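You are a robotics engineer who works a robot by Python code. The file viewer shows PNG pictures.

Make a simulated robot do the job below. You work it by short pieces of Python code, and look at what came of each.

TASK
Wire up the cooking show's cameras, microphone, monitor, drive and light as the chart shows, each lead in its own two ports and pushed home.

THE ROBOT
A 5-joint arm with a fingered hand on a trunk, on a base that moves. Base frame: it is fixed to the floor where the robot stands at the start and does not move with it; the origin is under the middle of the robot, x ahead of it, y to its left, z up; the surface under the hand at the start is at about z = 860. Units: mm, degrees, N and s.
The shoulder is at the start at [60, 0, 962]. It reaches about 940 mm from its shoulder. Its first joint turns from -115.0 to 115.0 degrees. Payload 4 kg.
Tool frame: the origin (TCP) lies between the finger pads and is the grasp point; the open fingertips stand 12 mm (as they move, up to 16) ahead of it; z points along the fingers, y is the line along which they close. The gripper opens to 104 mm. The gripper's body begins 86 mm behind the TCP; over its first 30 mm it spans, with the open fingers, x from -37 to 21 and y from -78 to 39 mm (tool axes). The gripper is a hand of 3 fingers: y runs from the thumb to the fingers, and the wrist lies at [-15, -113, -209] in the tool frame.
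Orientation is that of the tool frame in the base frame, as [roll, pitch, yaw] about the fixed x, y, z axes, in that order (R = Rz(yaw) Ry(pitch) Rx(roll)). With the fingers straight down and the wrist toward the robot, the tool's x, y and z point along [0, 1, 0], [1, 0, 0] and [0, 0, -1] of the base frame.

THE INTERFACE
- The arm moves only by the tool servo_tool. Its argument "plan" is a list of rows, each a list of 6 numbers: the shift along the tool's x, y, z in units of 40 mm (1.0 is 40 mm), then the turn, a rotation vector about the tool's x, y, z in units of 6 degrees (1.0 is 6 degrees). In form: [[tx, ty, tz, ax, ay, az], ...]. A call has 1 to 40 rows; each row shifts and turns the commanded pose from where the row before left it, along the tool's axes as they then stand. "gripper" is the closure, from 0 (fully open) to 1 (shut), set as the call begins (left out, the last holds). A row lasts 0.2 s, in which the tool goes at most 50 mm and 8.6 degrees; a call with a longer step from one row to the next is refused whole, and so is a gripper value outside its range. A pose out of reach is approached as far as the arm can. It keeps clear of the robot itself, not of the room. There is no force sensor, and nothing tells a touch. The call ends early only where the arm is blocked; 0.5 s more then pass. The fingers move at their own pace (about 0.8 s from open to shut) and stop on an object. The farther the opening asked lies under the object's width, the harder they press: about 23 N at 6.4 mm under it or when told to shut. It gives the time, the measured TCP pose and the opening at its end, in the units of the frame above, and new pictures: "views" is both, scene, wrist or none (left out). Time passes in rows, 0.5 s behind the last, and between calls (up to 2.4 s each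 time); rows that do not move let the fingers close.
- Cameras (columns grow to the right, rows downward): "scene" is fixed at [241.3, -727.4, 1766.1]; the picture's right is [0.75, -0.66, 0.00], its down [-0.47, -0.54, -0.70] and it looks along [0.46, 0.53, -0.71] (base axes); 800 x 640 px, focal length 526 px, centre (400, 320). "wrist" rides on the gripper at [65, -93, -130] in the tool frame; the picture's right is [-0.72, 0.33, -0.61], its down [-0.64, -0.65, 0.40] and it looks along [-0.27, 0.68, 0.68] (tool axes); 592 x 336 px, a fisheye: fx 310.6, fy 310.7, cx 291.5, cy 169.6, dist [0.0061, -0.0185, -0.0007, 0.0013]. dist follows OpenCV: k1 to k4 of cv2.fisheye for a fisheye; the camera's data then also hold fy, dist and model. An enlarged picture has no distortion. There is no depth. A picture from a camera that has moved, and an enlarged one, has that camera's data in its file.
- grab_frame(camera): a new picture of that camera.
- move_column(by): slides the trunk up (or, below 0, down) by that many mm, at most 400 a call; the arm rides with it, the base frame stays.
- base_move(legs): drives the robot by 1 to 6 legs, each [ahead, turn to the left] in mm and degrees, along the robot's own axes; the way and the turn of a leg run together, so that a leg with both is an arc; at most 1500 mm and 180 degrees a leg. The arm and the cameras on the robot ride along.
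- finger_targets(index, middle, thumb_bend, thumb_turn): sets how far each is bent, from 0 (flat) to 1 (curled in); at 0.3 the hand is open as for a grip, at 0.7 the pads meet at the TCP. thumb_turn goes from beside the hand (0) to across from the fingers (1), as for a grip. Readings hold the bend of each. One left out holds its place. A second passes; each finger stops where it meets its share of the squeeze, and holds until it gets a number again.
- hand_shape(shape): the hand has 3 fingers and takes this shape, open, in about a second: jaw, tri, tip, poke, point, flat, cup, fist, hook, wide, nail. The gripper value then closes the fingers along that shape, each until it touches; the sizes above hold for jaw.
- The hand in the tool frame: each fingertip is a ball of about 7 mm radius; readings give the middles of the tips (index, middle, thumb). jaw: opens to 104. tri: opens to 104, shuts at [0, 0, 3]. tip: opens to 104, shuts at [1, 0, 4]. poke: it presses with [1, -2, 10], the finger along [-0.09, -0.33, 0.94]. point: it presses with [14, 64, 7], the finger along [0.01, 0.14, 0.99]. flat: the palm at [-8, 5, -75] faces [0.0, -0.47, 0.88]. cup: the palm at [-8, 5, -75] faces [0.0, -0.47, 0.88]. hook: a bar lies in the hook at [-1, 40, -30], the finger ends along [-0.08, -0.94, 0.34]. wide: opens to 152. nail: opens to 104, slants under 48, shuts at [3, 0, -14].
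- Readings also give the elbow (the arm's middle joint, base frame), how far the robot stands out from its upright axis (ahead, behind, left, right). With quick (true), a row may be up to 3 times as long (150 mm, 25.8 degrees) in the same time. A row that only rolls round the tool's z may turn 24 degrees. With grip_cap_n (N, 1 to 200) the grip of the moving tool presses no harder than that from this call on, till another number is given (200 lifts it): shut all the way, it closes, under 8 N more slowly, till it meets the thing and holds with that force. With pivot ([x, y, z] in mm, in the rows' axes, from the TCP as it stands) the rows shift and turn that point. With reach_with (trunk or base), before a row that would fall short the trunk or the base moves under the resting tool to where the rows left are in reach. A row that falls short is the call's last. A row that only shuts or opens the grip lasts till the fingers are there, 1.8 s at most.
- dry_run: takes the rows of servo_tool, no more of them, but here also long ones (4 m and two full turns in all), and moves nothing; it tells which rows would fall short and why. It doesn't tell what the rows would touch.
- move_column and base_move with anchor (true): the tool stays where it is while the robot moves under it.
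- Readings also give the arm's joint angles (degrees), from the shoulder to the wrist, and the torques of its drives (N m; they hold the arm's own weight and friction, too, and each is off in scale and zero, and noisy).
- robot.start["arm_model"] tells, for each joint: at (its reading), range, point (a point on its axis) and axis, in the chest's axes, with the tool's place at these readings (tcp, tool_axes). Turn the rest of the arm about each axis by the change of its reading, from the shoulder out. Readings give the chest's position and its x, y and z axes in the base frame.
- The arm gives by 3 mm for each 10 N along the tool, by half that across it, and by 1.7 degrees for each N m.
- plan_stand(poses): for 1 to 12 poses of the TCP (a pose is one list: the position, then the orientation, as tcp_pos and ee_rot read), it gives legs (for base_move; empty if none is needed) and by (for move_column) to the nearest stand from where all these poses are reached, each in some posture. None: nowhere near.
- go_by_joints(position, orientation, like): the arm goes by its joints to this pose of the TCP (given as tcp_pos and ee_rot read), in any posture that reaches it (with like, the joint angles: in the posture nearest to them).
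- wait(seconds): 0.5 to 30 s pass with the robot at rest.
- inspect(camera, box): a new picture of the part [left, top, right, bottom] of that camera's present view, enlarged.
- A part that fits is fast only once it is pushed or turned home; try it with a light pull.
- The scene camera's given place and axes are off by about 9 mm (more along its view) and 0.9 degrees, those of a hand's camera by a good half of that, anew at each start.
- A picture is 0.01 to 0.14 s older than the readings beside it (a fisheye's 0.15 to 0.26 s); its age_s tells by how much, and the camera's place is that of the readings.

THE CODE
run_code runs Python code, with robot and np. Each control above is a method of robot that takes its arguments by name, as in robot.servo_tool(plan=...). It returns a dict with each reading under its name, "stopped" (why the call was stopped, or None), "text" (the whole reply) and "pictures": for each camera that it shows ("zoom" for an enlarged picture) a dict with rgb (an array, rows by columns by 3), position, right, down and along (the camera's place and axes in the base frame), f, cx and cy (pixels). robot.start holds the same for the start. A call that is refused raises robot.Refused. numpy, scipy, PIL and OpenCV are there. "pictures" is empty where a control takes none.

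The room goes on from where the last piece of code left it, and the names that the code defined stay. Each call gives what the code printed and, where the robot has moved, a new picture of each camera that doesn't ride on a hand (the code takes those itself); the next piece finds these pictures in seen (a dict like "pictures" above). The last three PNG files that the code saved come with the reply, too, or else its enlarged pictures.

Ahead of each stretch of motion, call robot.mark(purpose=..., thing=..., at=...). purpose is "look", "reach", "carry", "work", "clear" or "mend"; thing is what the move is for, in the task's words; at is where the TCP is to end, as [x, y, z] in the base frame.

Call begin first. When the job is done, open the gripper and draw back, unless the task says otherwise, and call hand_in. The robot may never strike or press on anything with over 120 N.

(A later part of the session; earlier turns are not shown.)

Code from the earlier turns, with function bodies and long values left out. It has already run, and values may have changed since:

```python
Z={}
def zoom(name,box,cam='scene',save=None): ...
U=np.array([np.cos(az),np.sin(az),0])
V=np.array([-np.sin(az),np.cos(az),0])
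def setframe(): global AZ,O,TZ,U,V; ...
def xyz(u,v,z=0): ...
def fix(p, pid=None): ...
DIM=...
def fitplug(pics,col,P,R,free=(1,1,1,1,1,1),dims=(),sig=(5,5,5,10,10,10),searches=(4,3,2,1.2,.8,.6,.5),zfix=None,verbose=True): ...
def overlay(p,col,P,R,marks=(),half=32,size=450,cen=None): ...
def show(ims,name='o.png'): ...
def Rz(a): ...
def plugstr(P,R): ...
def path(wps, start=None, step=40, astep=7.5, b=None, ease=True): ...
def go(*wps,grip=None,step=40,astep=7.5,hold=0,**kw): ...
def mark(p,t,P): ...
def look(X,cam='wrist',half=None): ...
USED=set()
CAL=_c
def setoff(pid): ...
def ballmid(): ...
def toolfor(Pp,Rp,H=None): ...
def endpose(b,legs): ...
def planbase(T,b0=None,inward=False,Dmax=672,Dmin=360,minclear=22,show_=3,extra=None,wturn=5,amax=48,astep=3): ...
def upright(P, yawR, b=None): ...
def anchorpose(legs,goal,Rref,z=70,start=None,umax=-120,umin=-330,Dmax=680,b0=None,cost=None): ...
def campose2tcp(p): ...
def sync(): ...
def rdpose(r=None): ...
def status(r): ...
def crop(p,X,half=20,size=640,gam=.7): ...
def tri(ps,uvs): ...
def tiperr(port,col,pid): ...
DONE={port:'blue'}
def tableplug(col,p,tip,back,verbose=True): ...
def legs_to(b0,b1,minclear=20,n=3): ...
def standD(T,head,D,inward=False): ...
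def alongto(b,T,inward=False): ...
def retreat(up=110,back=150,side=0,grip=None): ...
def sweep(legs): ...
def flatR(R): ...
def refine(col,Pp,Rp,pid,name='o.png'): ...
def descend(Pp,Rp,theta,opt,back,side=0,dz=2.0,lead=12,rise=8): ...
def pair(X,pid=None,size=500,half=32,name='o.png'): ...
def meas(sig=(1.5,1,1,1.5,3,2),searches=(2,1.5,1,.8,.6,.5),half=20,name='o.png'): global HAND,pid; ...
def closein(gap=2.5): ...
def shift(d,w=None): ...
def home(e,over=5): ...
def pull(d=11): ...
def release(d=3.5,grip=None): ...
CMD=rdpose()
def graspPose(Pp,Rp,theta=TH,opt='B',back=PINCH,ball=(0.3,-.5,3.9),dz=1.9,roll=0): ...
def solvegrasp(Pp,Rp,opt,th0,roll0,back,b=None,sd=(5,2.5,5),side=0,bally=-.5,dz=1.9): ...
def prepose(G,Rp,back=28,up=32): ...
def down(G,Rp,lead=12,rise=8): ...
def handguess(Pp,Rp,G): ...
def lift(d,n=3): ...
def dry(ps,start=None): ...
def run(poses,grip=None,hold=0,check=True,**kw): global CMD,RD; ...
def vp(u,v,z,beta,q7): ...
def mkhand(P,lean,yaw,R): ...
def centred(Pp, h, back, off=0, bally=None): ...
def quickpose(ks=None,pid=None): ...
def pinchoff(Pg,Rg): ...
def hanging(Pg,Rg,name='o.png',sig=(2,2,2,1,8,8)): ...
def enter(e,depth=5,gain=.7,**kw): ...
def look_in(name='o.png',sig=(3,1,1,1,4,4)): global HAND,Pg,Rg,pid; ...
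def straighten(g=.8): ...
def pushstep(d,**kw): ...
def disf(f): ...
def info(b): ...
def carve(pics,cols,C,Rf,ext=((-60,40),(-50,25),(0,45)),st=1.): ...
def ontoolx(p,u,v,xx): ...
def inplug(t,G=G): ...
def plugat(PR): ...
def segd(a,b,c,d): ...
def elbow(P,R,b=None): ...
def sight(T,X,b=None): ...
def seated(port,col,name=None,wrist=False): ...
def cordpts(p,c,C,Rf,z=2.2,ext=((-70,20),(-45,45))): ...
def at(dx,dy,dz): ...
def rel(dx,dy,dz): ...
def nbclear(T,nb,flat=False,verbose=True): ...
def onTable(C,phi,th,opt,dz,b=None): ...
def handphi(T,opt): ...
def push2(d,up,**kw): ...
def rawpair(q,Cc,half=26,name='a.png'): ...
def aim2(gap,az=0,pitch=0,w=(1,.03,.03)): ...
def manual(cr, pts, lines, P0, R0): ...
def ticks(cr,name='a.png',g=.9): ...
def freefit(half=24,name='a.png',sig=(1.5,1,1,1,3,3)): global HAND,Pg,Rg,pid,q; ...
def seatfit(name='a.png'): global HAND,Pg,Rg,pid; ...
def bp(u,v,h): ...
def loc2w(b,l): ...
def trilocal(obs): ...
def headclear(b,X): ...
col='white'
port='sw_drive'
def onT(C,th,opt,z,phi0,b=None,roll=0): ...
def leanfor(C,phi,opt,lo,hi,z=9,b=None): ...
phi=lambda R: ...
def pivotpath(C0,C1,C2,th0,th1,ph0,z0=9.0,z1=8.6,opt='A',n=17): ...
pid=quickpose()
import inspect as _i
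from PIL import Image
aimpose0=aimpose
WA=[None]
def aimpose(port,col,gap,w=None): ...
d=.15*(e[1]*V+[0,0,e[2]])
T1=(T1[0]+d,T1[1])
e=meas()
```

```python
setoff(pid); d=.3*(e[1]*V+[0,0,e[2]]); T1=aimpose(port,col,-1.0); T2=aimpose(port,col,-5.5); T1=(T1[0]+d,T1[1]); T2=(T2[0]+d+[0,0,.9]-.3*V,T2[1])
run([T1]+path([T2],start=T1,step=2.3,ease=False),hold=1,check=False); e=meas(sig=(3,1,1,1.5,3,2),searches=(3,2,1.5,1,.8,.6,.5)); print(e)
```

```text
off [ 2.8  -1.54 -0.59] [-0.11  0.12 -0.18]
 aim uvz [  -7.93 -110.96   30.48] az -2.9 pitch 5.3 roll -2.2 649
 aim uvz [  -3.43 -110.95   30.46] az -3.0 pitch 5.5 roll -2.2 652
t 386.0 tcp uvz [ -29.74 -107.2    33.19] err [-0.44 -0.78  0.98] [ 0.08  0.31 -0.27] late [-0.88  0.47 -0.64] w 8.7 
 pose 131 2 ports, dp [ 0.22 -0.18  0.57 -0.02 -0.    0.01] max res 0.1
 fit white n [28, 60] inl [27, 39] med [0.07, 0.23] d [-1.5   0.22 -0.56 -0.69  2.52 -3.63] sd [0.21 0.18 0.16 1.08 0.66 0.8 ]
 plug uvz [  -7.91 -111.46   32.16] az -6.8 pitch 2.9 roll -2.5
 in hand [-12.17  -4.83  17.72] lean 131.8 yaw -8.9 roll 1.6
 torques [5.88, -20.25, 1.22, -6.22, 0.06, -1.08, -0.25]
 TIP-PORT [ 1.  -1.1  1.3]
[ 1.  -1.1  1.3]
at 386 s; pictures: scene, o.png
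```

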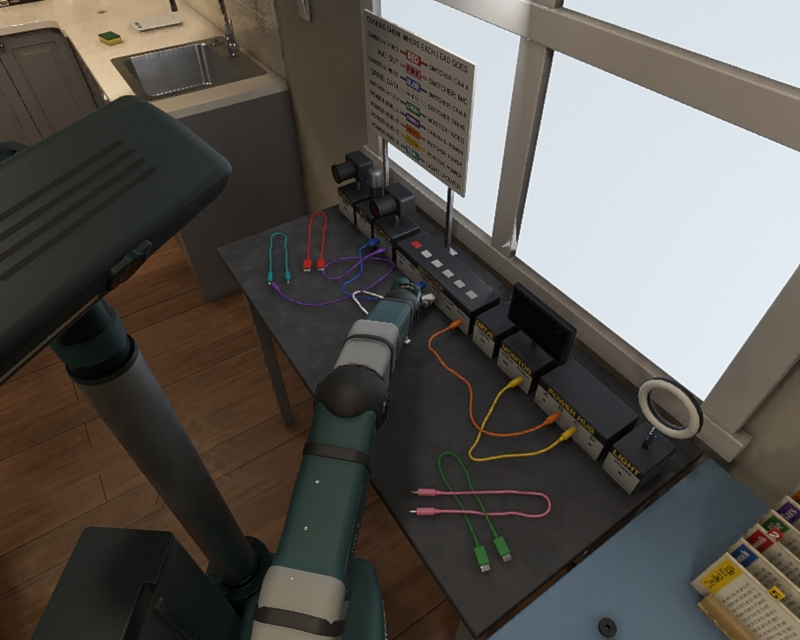

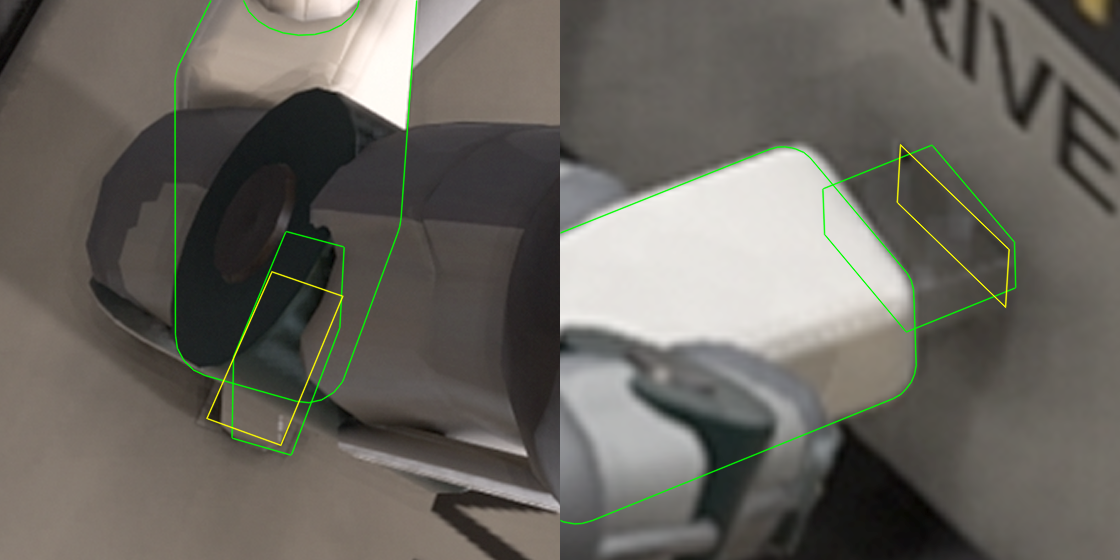

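```python
mark('mend','white lead, re-aim plug at switcher DRIVE',CMD[0]-5*U)
T1=shift(-5.2*U-[0,0,1.6]+.5*V,(1,1.55,.8)); go(T1,step=2.6,hold=2); e=meas(sig=(3,1,1,1.5,3,2),searches=(3,2,1.5,1,.8,.6,.5)); print(e)
```

```text
t 387.7 tcp uvz [ -33.22 -108.86   30.71] err [ 1.28 -2.89  0.01] [ 0.03  0.12 -0.17] late [-0.71  0.78 -0.42] w 8.3 
 pose 132 2 ports, dp [ 0.11  0.58  1.03  0.05 -0.02 -0.1 ] max res 0.2
 fit white n [25, 67] inl [25, 32] med [0.04, 0.35] d [ 2.35 -0.2   0.4  -0.19 -0.99  2.77] sd [0.18 0.2  0.15 0.97 0.66 0.95]
 plug uvz [  -9.26 -112.05   30.88] az -3.9 pitch 3.7 roll -2.8
 in hand [-14.25  -4.65  19.07] lean 132.7 yaw -6.1 roll 1.9
 torques [0.71, -19.92, 1.35, -5.36, 0.06, -0.71, -0.15]
 TIP-PORT [-0.31 -1.24  0.16]
[-0.31 -1.24  0.16]
at 388 s; pictures: scene, o.png
```

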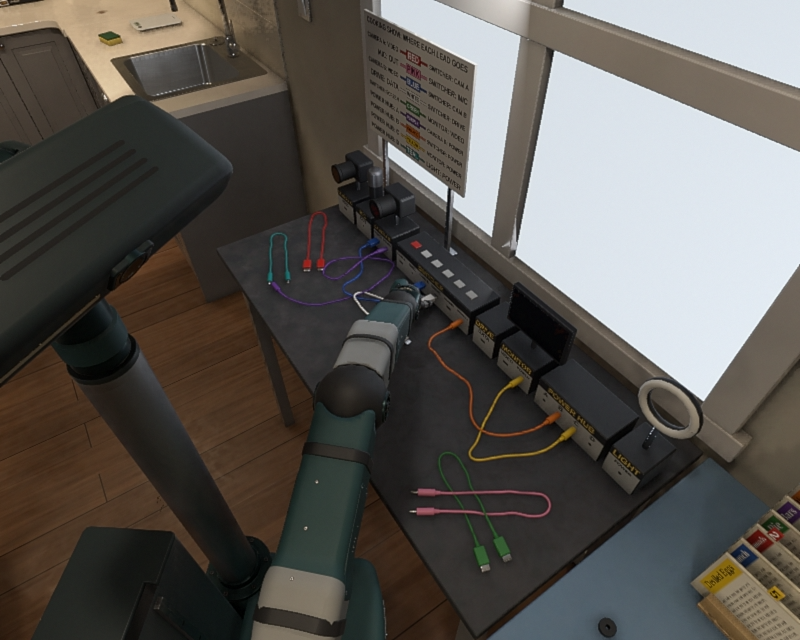

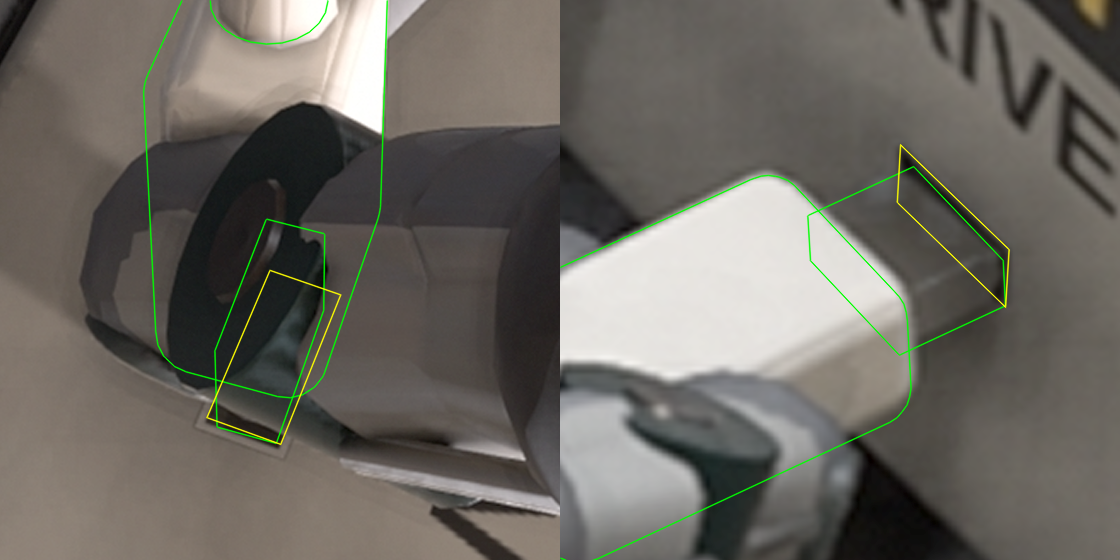

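```python
T1=shift(1.1*V-.2*U-[0,0,.1],(1,1.55,.8)); run([T1],hold=3); e=meas(); print(e)
```

```text
t 388.6 tcp uvz [ -33.62 -107.78   31.35] err [ 1.08 -2.89  0.71] [ 0.09  0.05 -0.11] late [-1.95 -0.69 -0.39] w 8.3 
 pose 133 2 ports, dp [ 0.92 -0.19 -0.07 -0.05  0.01 -0.16] max res 0.2
 fit white n [25, 65] inl [24, 38] med [0.03, 0.23] d [-0.09  0.36  0.01 -0.31 -0.1   2.91] sd [0.19 0.18 0.13 0.88 0.58 0.88]
 plug uvz [  -8.77 -110.47   30.39] az -0.9 pitch 3.7 roll -3.3
 in hand [-14.25  -3.53  19.08] lean 132.7 yaw -3.2 roll 2.2
 torques [-0.09, -19.18, 1.27, -5.64, 0.06, -0.61, -0.11]
 TIP-PORT [ 0.19  0.8  -0.35]
[ 0.19  0.8  -0.35]
at 389 s; pictures: scene, o.png
```

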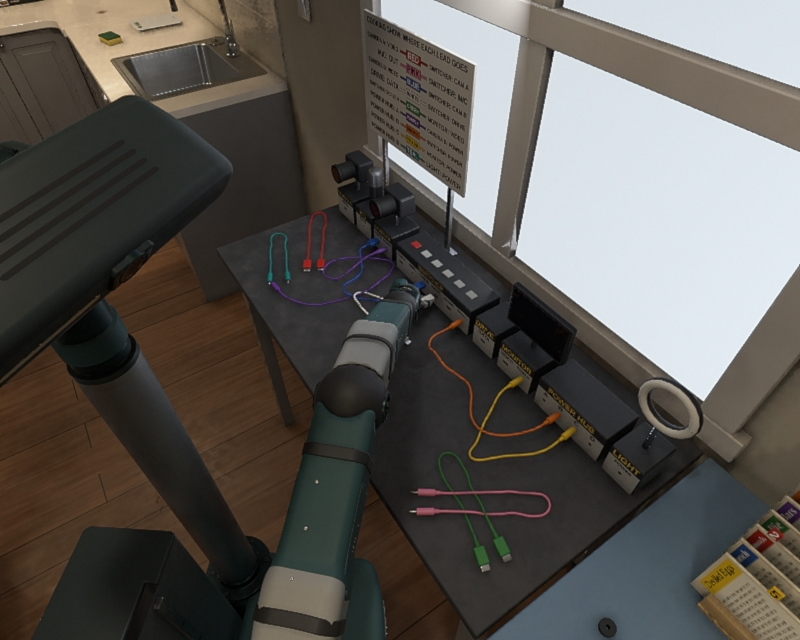

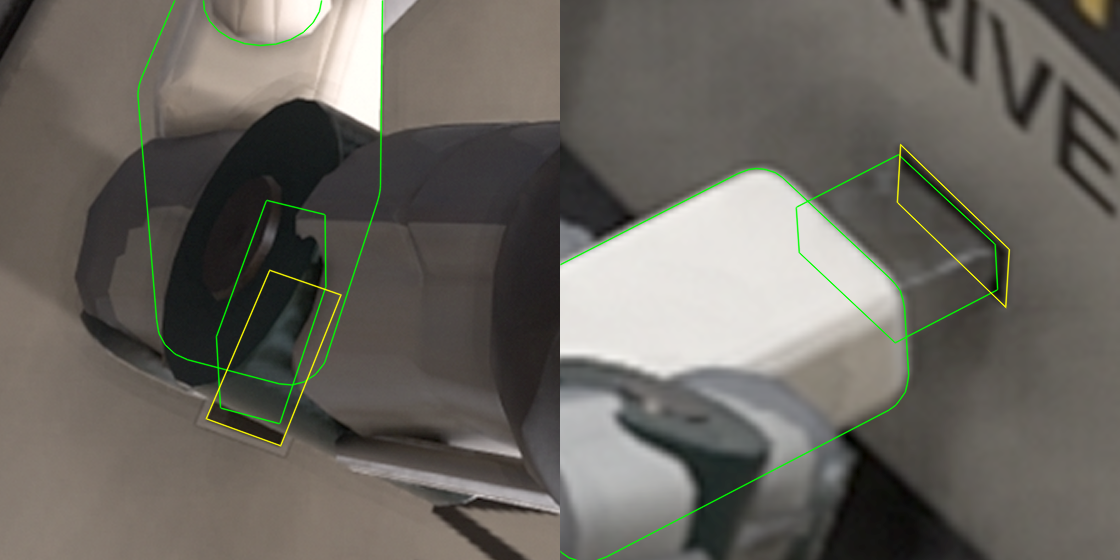

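```python
mark('work','white lead, push plug into switcher DRIVE',CAL['L'][port]-18*U)
w_=(1,1.55,.8)
T1=shift(-.55*V+.3*U+[0,0,.1],w_); T2=shift(-.6*V+4.2*U+[0,0,.2],w_)
run([T1,T1]+path([T2],start=T1,step=1.4,ease=False),hold=1,check=False); e=meas(sig=(3,1,1,1.5,3,2),searches=(3,2,1.5,1,.8,.6,.5)); print(e)
```

```text
t 390.3 tcp uvz [ -29.98 -106.71   30.4 ] err [ 0.52 -1.27 -0.35] [ 0.05  0.14 -0.31] late [-0.37 -0.64 -1.24] w 8.2 
 pose 134 2 ports, dp [ 0.21 -0.38  1.33  0.04 -0.02  0.06] max res 0.2
 fit white n [24, 65] inl [20, 37] med [0.02, 0.19] d [-1.29 -0.16 -0.11 -0.74  0.46 -2.9 ] sd [0.23 0.21 0.18 1.21 0.66 1.02]
 plug uvz [  -7.12 -110.64   30.62] az -3.9 pitch 3.5 roll -3.8
 in hand [-13.19  -4.38  18.21] lean 132.4 yaw -6.1 roll 2.9
 torques [2.13, -19.13, 1.28, -5.78, 0.08, -0.66, -0.17]
 TIP-PORT [ 1.83  0.16 -0.14]
[ 1.83  0.16 -0.14]
at 390 s; pictures: scene, o.png
```

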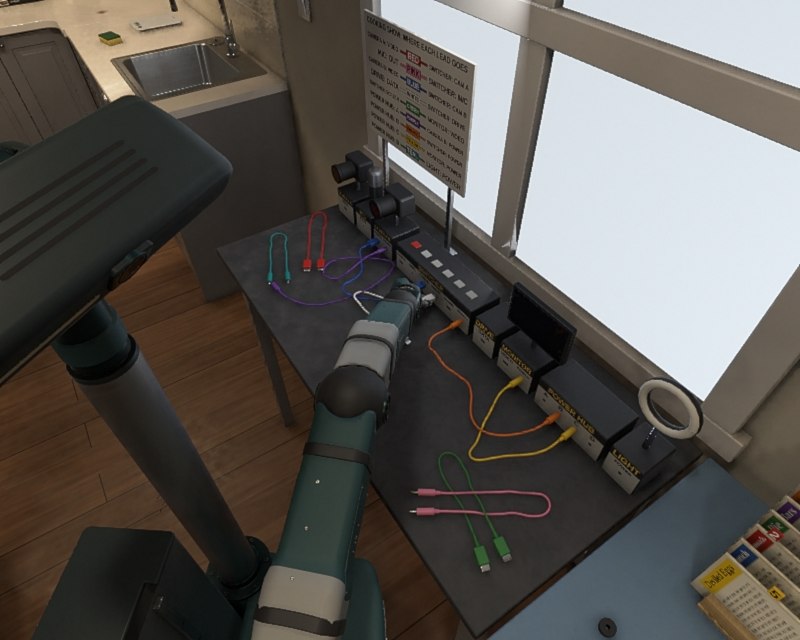

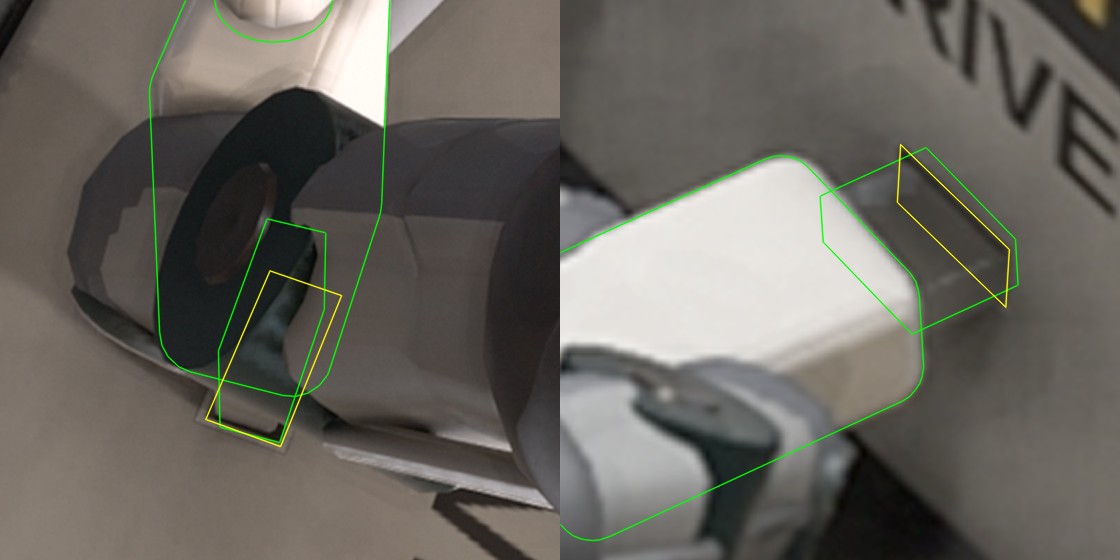

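```python
X=CAL['L'][port]
a=fix(look(X-3*U,half=14),pid); b=fix(look(X-3*U,'scene',half=14),pid)
def big(p,X,half,size=560):
    im=Image.fromarray(p['rgb']); return im.resize((size,size))
print(a['rgb'].shape,b['rgb'].shape)
im=Image.new('RGB',(1400,700)); 
from PIL import ImageOps
im.paste(ImageOps.autocontrast(Image.fromarray(a['rgb'])).resize((700,700)),(0,0)); im.paste(ImageOps.autocontrast(Image.fromarray(b['rgb'])).resize((700,700)),(700,0)); im.save('a.png')
```

```text
(592, 592, 3) (640, 800, 3)
at 390 s; pictures: a.png
```

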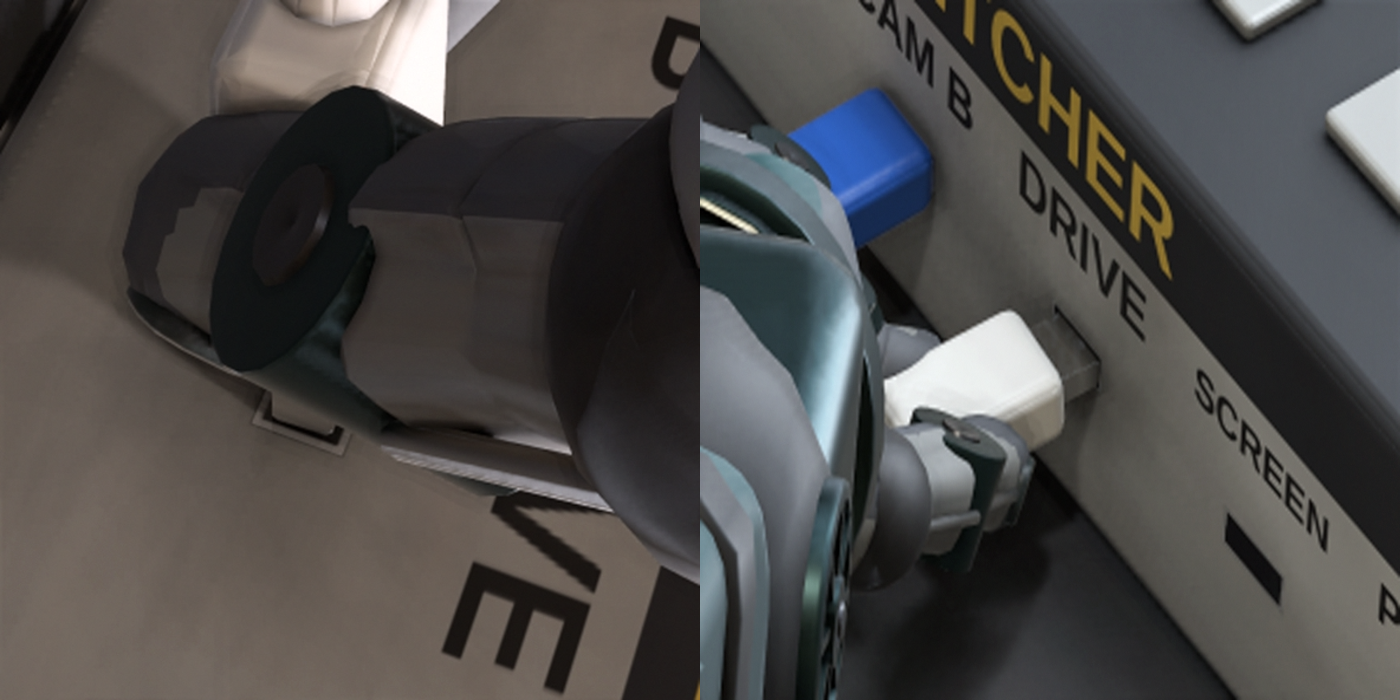

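```python
T1=shift(-1.3*V+1.5*U+[0,0,.7],w_); T2=shift(-2.2*V+6.5*U+[0,0,1.0],w_)
run([T1]+path([T2],start=T1,step=1.7,ease=False),hold=1,check=False); e=meas(sig=(3,1,1,1.5,3,2),searches=(3,2,1.5,1,.8,.6,.5)); print(e)
```

```text
t 391.8 tcp uvz [ -21.76 -110.26   33.69] err [ 2.23 -2.71  2.09] [-0.12 -0.07 -0.1 ] late [ 2.34 -0.57  0.56] w 7.7 
 pose 135 4 ports, dp [ 0.48  0.65 -0.52  0.    0.    0.1 ] max res 0.8
 fit white n [28, 56] inl [28, 34] med [0.05, 0.21] d [-2.31  1.27 -0.41  0.45  0.61  1.63] sd [0.19 0.19 0.13 0.76 0.53 0.95]
 plug uvz [  -0.93 -111.32   31.45] az -2.3 pitch 3.3 roll -3.8
 in hand [-11.27  -2.48  17.07] lean 131.7 yaw -4.5 roll 2.4
 torques [4.43, -19.1, 1.25, -5.57, 0.07, -0.73, -0.2]
 TIP-PORT [ 8.03 -0.26  0.67]
[ 8.03 -0.26  0.67]
at 393 s; pictures: scene, o.png
```

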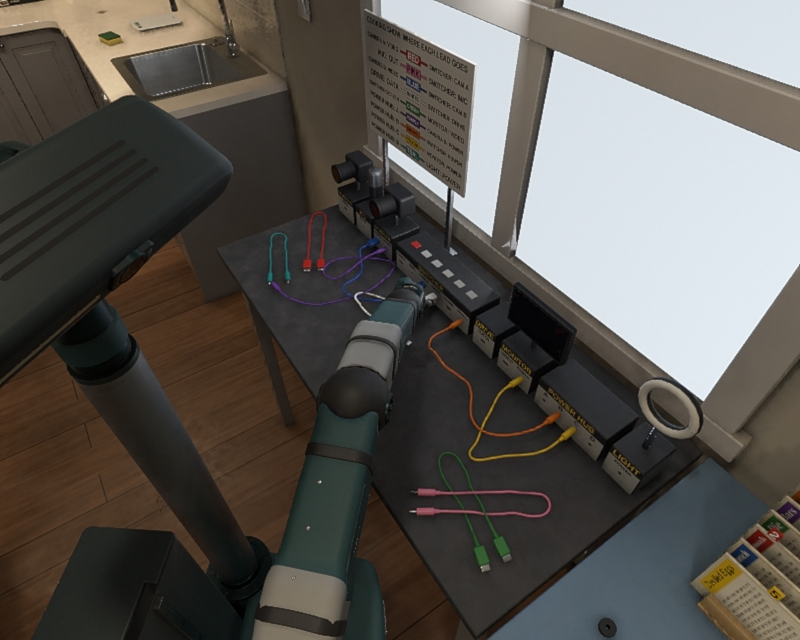

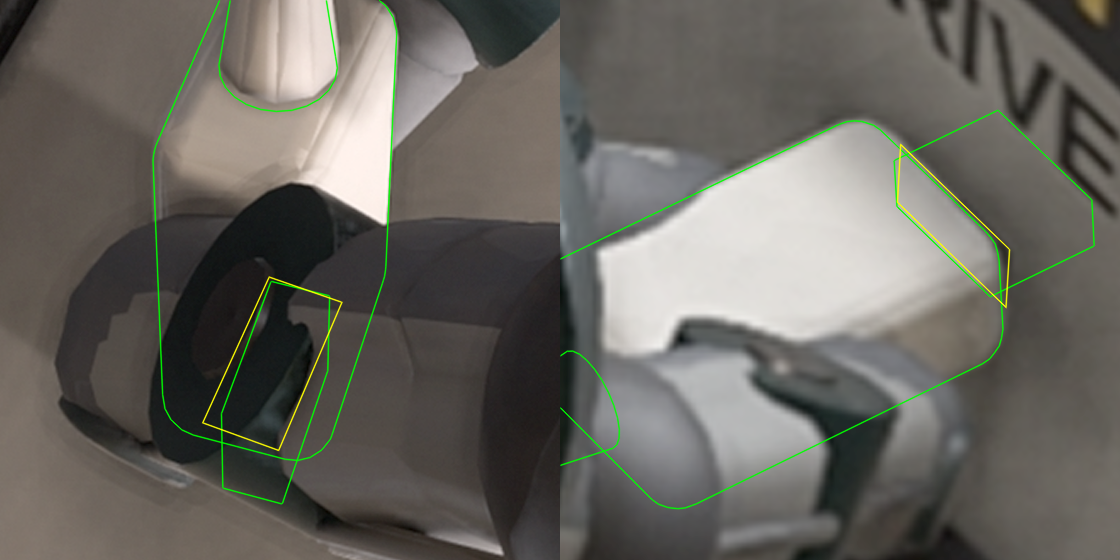

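```python
T2=shift(-.3*V+4.2*U-[0,0,.3],w_)
run(path([T2],step=2.1,ease=False),hold=1,check=False); e=meas(sig=(3,1,1,1.5,3,2),searches=(3,2,1.5,1,.8,.6,.5)); print(e)
```

```text
t 394.1 tcp uvz [ -20.67 -109.72   32.02] err [-0.88 -1.91  0.78] [-0.08  0.28 -0.11] late [-0.54  0.89 -1.31] w 8.7 
 pose 136 4 ports, dp [ 0.52  0.03  0.64 -0.01 -0.    0.05] max res 1.1
 fit white n [37, 57] inl [37, 34] med [0.03, 0.24] d [-0.74 -0.07  0.02 -0.09 -0.9   1.71] sd [0.19 0.18 0.09 0.49 0.45 0.84]
 plug uvz [  -0.45 -111.03   31.07] az -0.7 pitch 4.0 roll -4.1
 in hand [-10.97  -2.03  16.38] lean 132.5 yaw -2.7 roll 2.6
 torques [5.16, -19.98, 1.29, -5.88, 0.07, -0.98, -0.23]
 TIP-PORT [8.51 0.29 0.38]
[8.51 0.29 0.38]
at 394 s; pictures: scene, o.png
```

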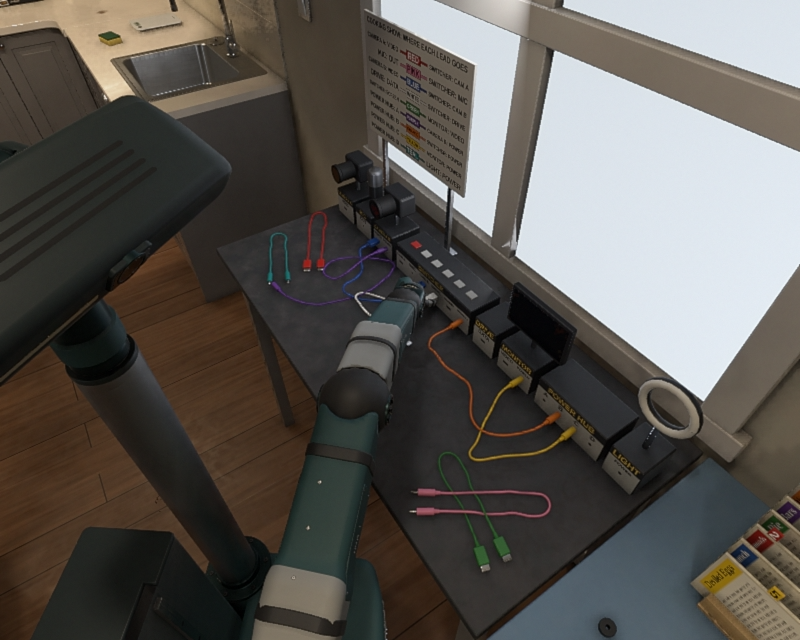

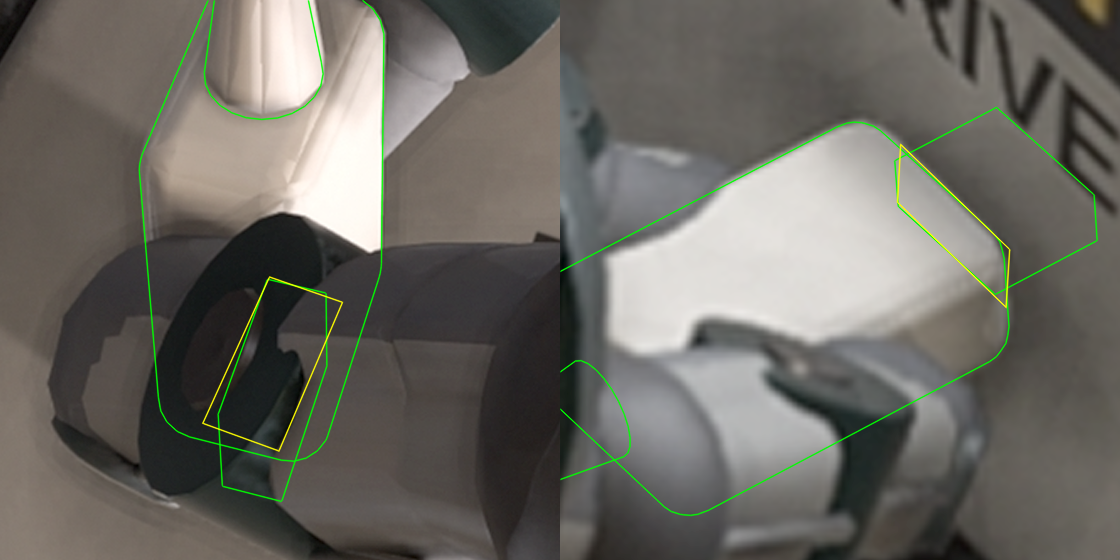

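```python
T2=shift(1.2*U+[0,0,1.7],w_)
run([T2],hold=2,check=False); e=meas(sig=(3,1,1,1.5,3,2),searches=(3,2,1.5,1,.8,.6,.5)); print(e)
```

```text
t 394.7 tcp uvz [ -20.93 -108.55   32.39] err [-2.34 -0.74 -0.53] [-0.06  0.02  0.04] late [-0.38  0.61 -2.35] w 8.7 
 pose 137 3 ports, dp [ 0.85 -0.97  1.22 -0.08  0.01 -0.04] max res 0.3
 fit white n [30, 61] inl [30, 32] med [0.04, 0.28] d [-0.13 -0.04 -0.23  0.62  2.27 -0.42] sd [0.2  0.17 0.1  0.57 0.46 0.87]
 plug uvz [  -0.32 -110.98   31.31] az -1.2 pitch 2.0 roll -3.5
 in hand [-10.26  -2.2   16.82] lean 130.3 yaw -3.2 roll 1.8
 torques [7.3, -21.11, 1.25, -7.29, 0.07, -1.49, -0.38]
 TIP-PORT [8.66 0.25 0.32]
[8.66 0.25 0.32]
at 395 s; pictures: scene, o.png
```

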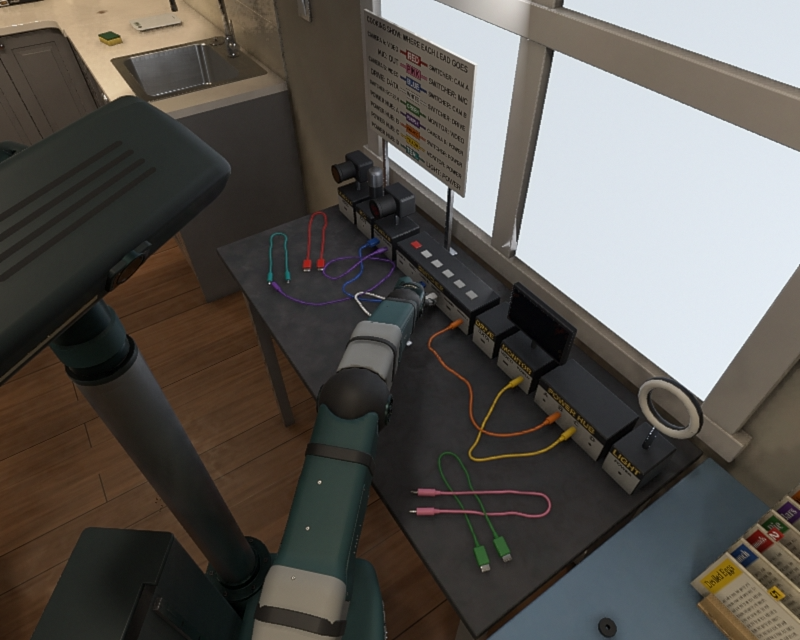

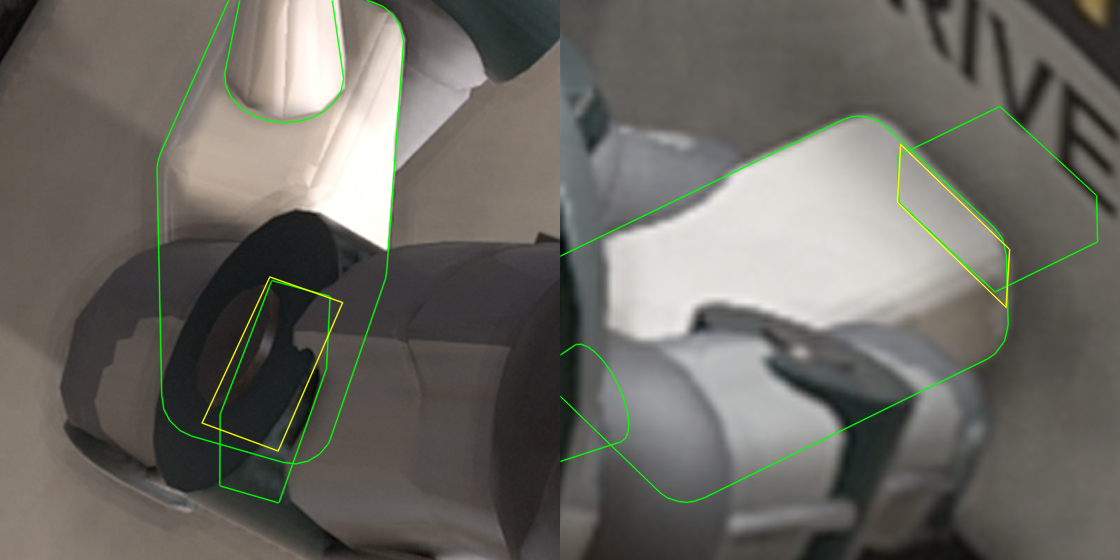

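```python
mark('work','white lead, light pull on plug in switcher DRIVE',CMD[0]-11*U)
go(shift(-11*U+1.2*V-[0,0,.8],w_),step=3.5,hold=1); e=meas(sig=(3,1,1,1.5,3,2),searches=(3,2,1.5,1,.8,.6,.5),name='o.png'); print(e)
```

```text
t 396.0 tcp uvz [ -22.84 -109.48   32.44] err [ 6.74 -2.79  0.18] [ 0.19  0.09 -0.36] late [-1.1   1.17 -0.89] w 7.5 
 pose 138 3 ports, dp [ 0.34 -0.83  0.58 -0.03  0.   -0.02] max res 0.2
 fit white n [34, 61] inl [33, 31] med [0.03, 0.28] d [ 2.32 -0.08  1.05 -2.43  0.53  1.59] sd [0.19 0.17 0.09 0.48 0.43 0.81]
 plug uvz [  -0.47 -111.55   31.49] az 0.2 pitch 0.9 roll -5.5
 in hand [-12.45  -1.97  18.02] lean 129.6 yaw -1.7 roll 4.2
 torques [-10.53, -18.42, 1.08, -4.49, 0.08, -0.2, 0.07]
 TIP-PORT [ 8.51 -0.11  0.32]
[ 8.51 -0.11  0.32]
at 396 s; pictures: scene, o.png
```

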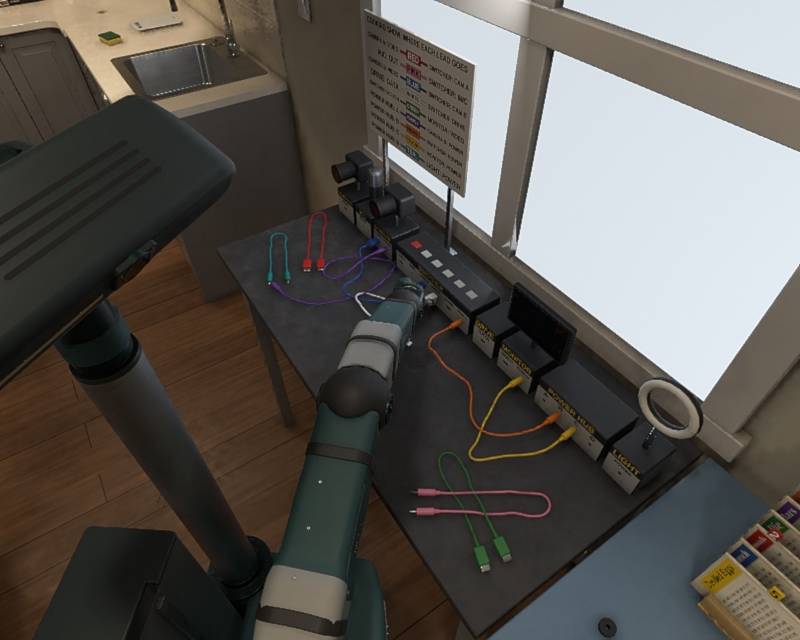

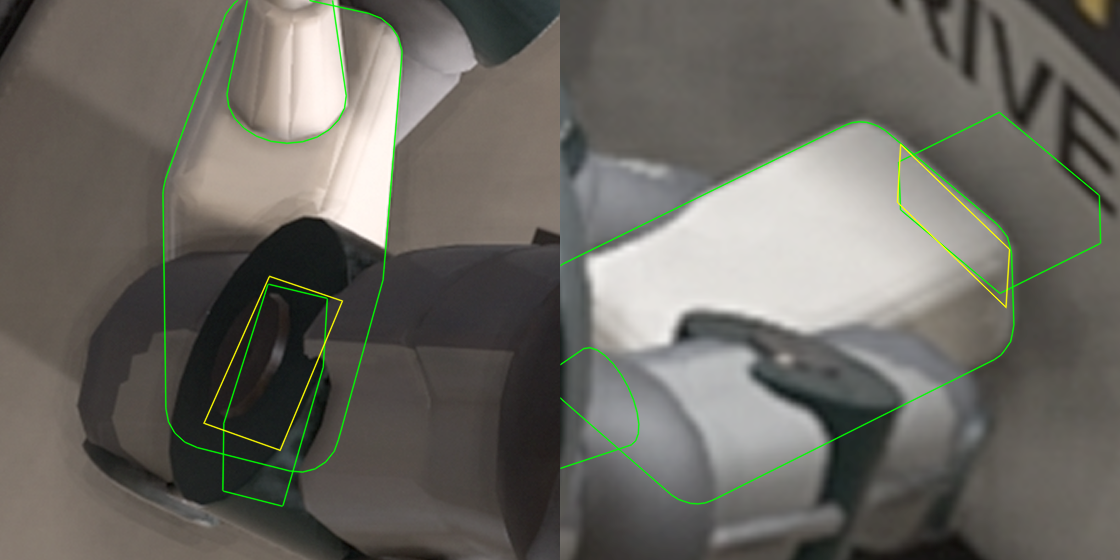

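```python
USED.add(port); DONE[port]=col; mark('clear','white lead, plug in switcher DRIVE',CMD[0]-60*U+[0,0,60])
run([shift(4.5*U,w_)],grip=.70,hold=1)
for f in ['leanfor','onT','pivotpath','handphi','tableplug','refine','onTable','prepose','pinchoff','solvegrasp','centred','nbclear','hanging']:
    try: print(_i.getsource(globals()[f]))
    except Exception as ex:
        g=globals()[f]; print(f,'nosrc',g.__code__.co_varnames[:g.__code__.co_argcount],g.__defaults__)
pid=quickpose()
w=robot.grab_frame(camera='wrist')['pictures']['wrist']
Image.fromarray(w['rgb']).resize((1184,672)).save('w.png')
zoom('a',[340,260,460,356]); Image.fromarray(Z['a']['rgb']).save('a.png')
```

```text
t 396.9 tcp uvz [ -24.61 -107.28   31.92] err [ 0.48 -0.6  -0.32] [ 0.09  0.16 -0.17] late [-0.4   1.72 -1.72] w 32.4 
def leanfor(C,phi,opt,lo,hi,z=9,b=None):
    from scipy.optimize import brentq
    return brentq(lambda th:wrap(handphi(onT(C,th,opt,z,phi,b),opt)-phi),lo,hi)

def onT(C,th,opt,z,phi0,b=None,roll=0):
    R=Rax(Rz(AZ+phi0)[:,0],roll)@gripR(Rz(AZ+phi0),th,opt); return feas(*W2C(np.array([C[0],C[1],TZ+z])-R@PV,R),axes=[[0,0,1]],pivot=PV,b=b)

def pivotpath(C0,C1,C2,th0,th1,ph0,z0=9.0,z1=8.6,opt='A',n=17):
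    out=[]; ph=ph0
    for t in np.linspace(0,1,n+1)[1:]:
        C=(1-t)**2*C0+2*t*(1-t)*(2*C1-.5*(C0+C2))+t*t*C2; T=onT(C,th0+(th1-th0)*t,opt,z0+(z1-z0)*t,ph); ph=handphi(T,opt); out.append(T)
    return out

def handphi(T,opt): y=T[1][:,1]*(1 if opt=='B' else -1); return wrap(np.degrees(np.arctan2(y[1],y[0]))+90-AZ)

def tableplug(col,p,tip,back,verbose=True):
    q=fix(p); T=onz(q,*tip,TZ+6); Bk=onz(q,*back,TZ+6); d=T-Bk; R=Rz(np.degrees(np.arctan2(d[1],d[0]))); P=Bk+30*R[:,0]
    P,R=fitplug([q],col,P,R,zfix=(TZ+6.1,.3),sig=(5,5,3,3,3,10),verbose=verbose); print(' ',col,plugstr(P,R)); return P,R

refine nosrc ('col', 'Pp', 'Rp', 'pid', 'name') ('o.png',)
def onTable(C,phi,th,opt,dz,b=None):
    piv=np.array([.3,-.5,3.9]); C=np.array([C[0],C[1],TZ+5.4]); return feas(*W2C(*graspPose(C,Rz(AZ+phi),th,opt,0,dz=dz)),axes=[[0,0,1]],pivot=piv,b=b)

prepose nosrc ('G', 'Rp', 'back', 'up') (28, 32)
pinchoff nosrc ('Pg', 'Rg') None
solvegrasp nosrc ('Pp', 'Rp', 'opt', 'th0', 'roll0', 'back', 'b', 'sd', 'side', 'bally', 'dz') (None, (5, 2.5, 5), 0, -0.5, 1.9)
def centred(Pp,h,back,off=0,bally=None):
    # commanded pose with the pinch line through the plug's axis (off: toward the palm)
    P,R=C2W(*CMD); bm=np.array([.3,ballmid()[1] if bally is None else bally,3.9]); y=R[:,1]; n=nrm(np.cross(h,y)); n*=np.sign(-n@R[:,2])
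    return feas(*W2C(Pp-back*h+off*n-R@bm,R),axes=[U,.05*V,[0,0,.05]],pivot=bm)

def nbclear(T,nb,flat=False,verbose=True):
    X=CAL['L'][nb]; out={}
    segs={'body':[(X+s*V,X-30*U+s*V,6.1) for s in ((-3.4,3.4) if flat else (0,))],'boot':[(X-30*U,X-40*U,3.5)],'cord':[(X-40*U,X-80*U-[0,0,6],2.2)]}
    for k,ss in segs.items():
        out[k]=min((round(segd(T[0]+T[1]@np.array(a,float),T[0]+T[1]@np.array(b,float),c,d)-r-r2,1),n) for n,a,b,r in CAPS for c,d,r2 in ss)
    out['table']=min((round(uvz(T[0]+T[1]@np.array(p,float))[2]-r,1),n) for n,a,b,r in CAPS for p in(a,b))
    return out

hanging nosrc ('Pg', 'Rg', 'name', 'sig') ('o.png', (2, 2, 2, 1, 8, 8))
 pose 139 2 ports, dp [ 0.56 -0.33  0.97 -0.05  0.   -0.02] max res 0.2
at 397 s; pictures: scene, w.png, a.png
```

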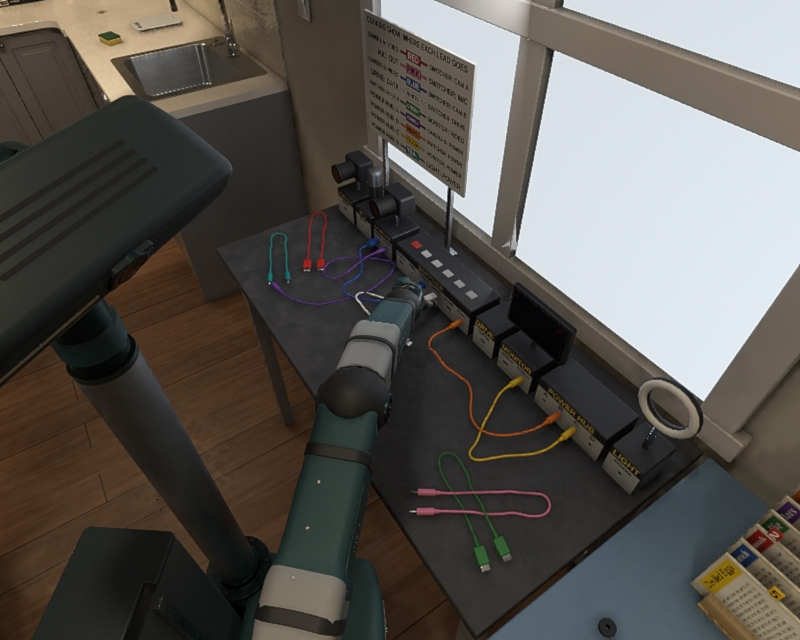

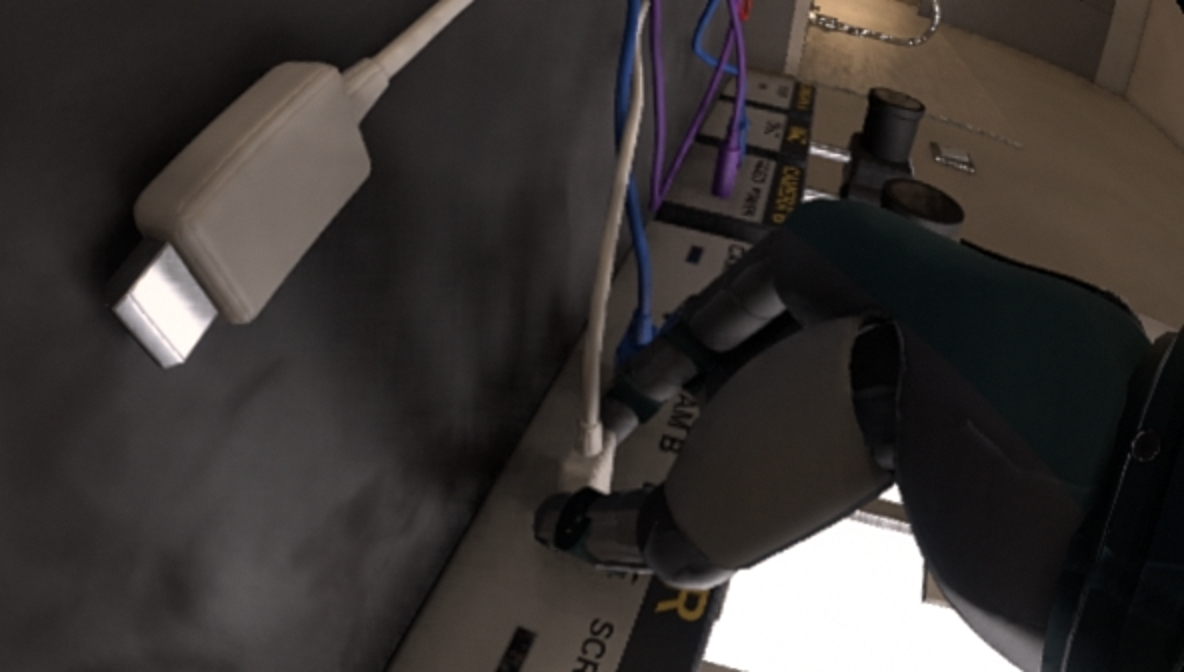

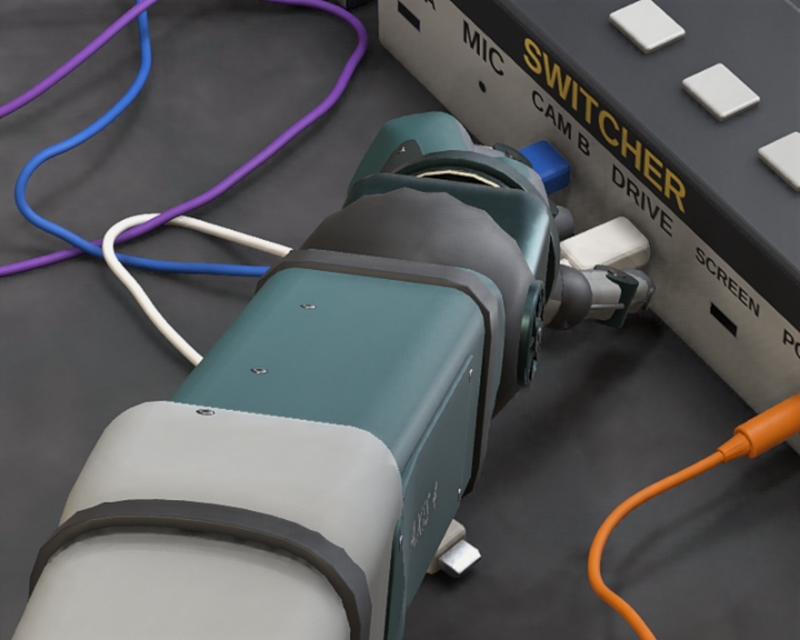

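```python
zoom('b',[255,205,405,325]); Image.fromarray(Z['b']['rgb']).save('b.png')
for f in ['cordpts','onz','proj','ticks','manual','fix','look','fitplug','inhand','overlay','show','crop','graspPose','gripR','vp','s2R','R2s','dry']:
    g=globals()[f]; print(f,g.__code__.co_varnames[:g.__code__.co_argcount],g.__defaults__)
Pw=xyz(-129.5,-156,6.1); Rw=Rz(AZ-88.6)
qs=[fix(look(Pw-12*Rw[:,0],half=45),pid)]
Pw,Rw=fitplug(qs,'white',Pw,Rw,zfix=(TZ+6.1,.3),sig=(5,5,3,3,3,10)); print(plugstr(Pw,Rw))
show([overlay(qs[0],'white',Pw,Rw,size=560,half=36),overlay(fix(look(Pw,'scene')),'white',Pw,Rw,size=560,half=36)],'a.png')
```

```text
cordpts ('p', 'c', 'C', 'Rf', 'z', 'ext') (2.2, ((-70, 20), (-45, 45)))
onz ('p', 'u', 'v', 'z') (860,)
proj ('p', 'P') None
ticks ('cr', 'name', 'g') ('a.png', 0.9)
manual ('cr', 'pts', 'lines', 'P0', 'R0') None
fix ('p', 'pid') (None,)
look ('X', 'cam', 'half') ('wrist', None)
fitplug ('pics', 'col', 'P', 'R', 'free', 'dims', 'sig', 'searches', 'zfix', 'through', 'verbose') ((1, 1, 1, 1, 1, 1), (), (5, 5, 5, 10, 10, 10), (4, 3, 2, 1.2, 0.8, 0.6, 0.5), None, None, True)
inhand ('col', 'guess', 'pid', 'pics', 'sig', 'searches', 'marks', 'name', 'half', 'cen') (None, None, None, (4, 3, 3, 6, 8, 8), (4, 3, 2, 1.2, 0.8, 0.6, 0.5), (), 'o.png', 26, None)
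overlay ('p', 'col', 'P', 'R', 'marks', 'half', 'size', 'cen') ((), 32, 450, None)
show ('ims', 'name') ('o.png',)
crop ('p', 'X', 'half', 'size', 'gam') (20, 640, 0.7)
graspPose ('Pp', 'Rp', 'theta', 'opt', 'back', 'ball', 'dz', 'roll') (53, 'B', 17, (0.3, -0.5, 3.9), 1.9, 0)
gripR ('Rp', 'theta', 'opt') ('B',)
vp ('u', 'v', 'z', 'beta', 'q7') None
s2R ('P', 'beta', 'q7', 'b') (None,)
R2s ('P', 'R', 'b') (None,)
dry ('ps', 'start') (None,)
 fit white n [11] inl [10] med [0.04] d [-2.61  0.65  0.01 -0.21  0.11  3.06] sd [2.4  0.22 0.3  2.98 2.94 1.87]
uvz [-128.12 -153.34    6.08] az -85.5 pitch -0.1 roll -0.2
at 397 s; pictures: b.png, a.png
```

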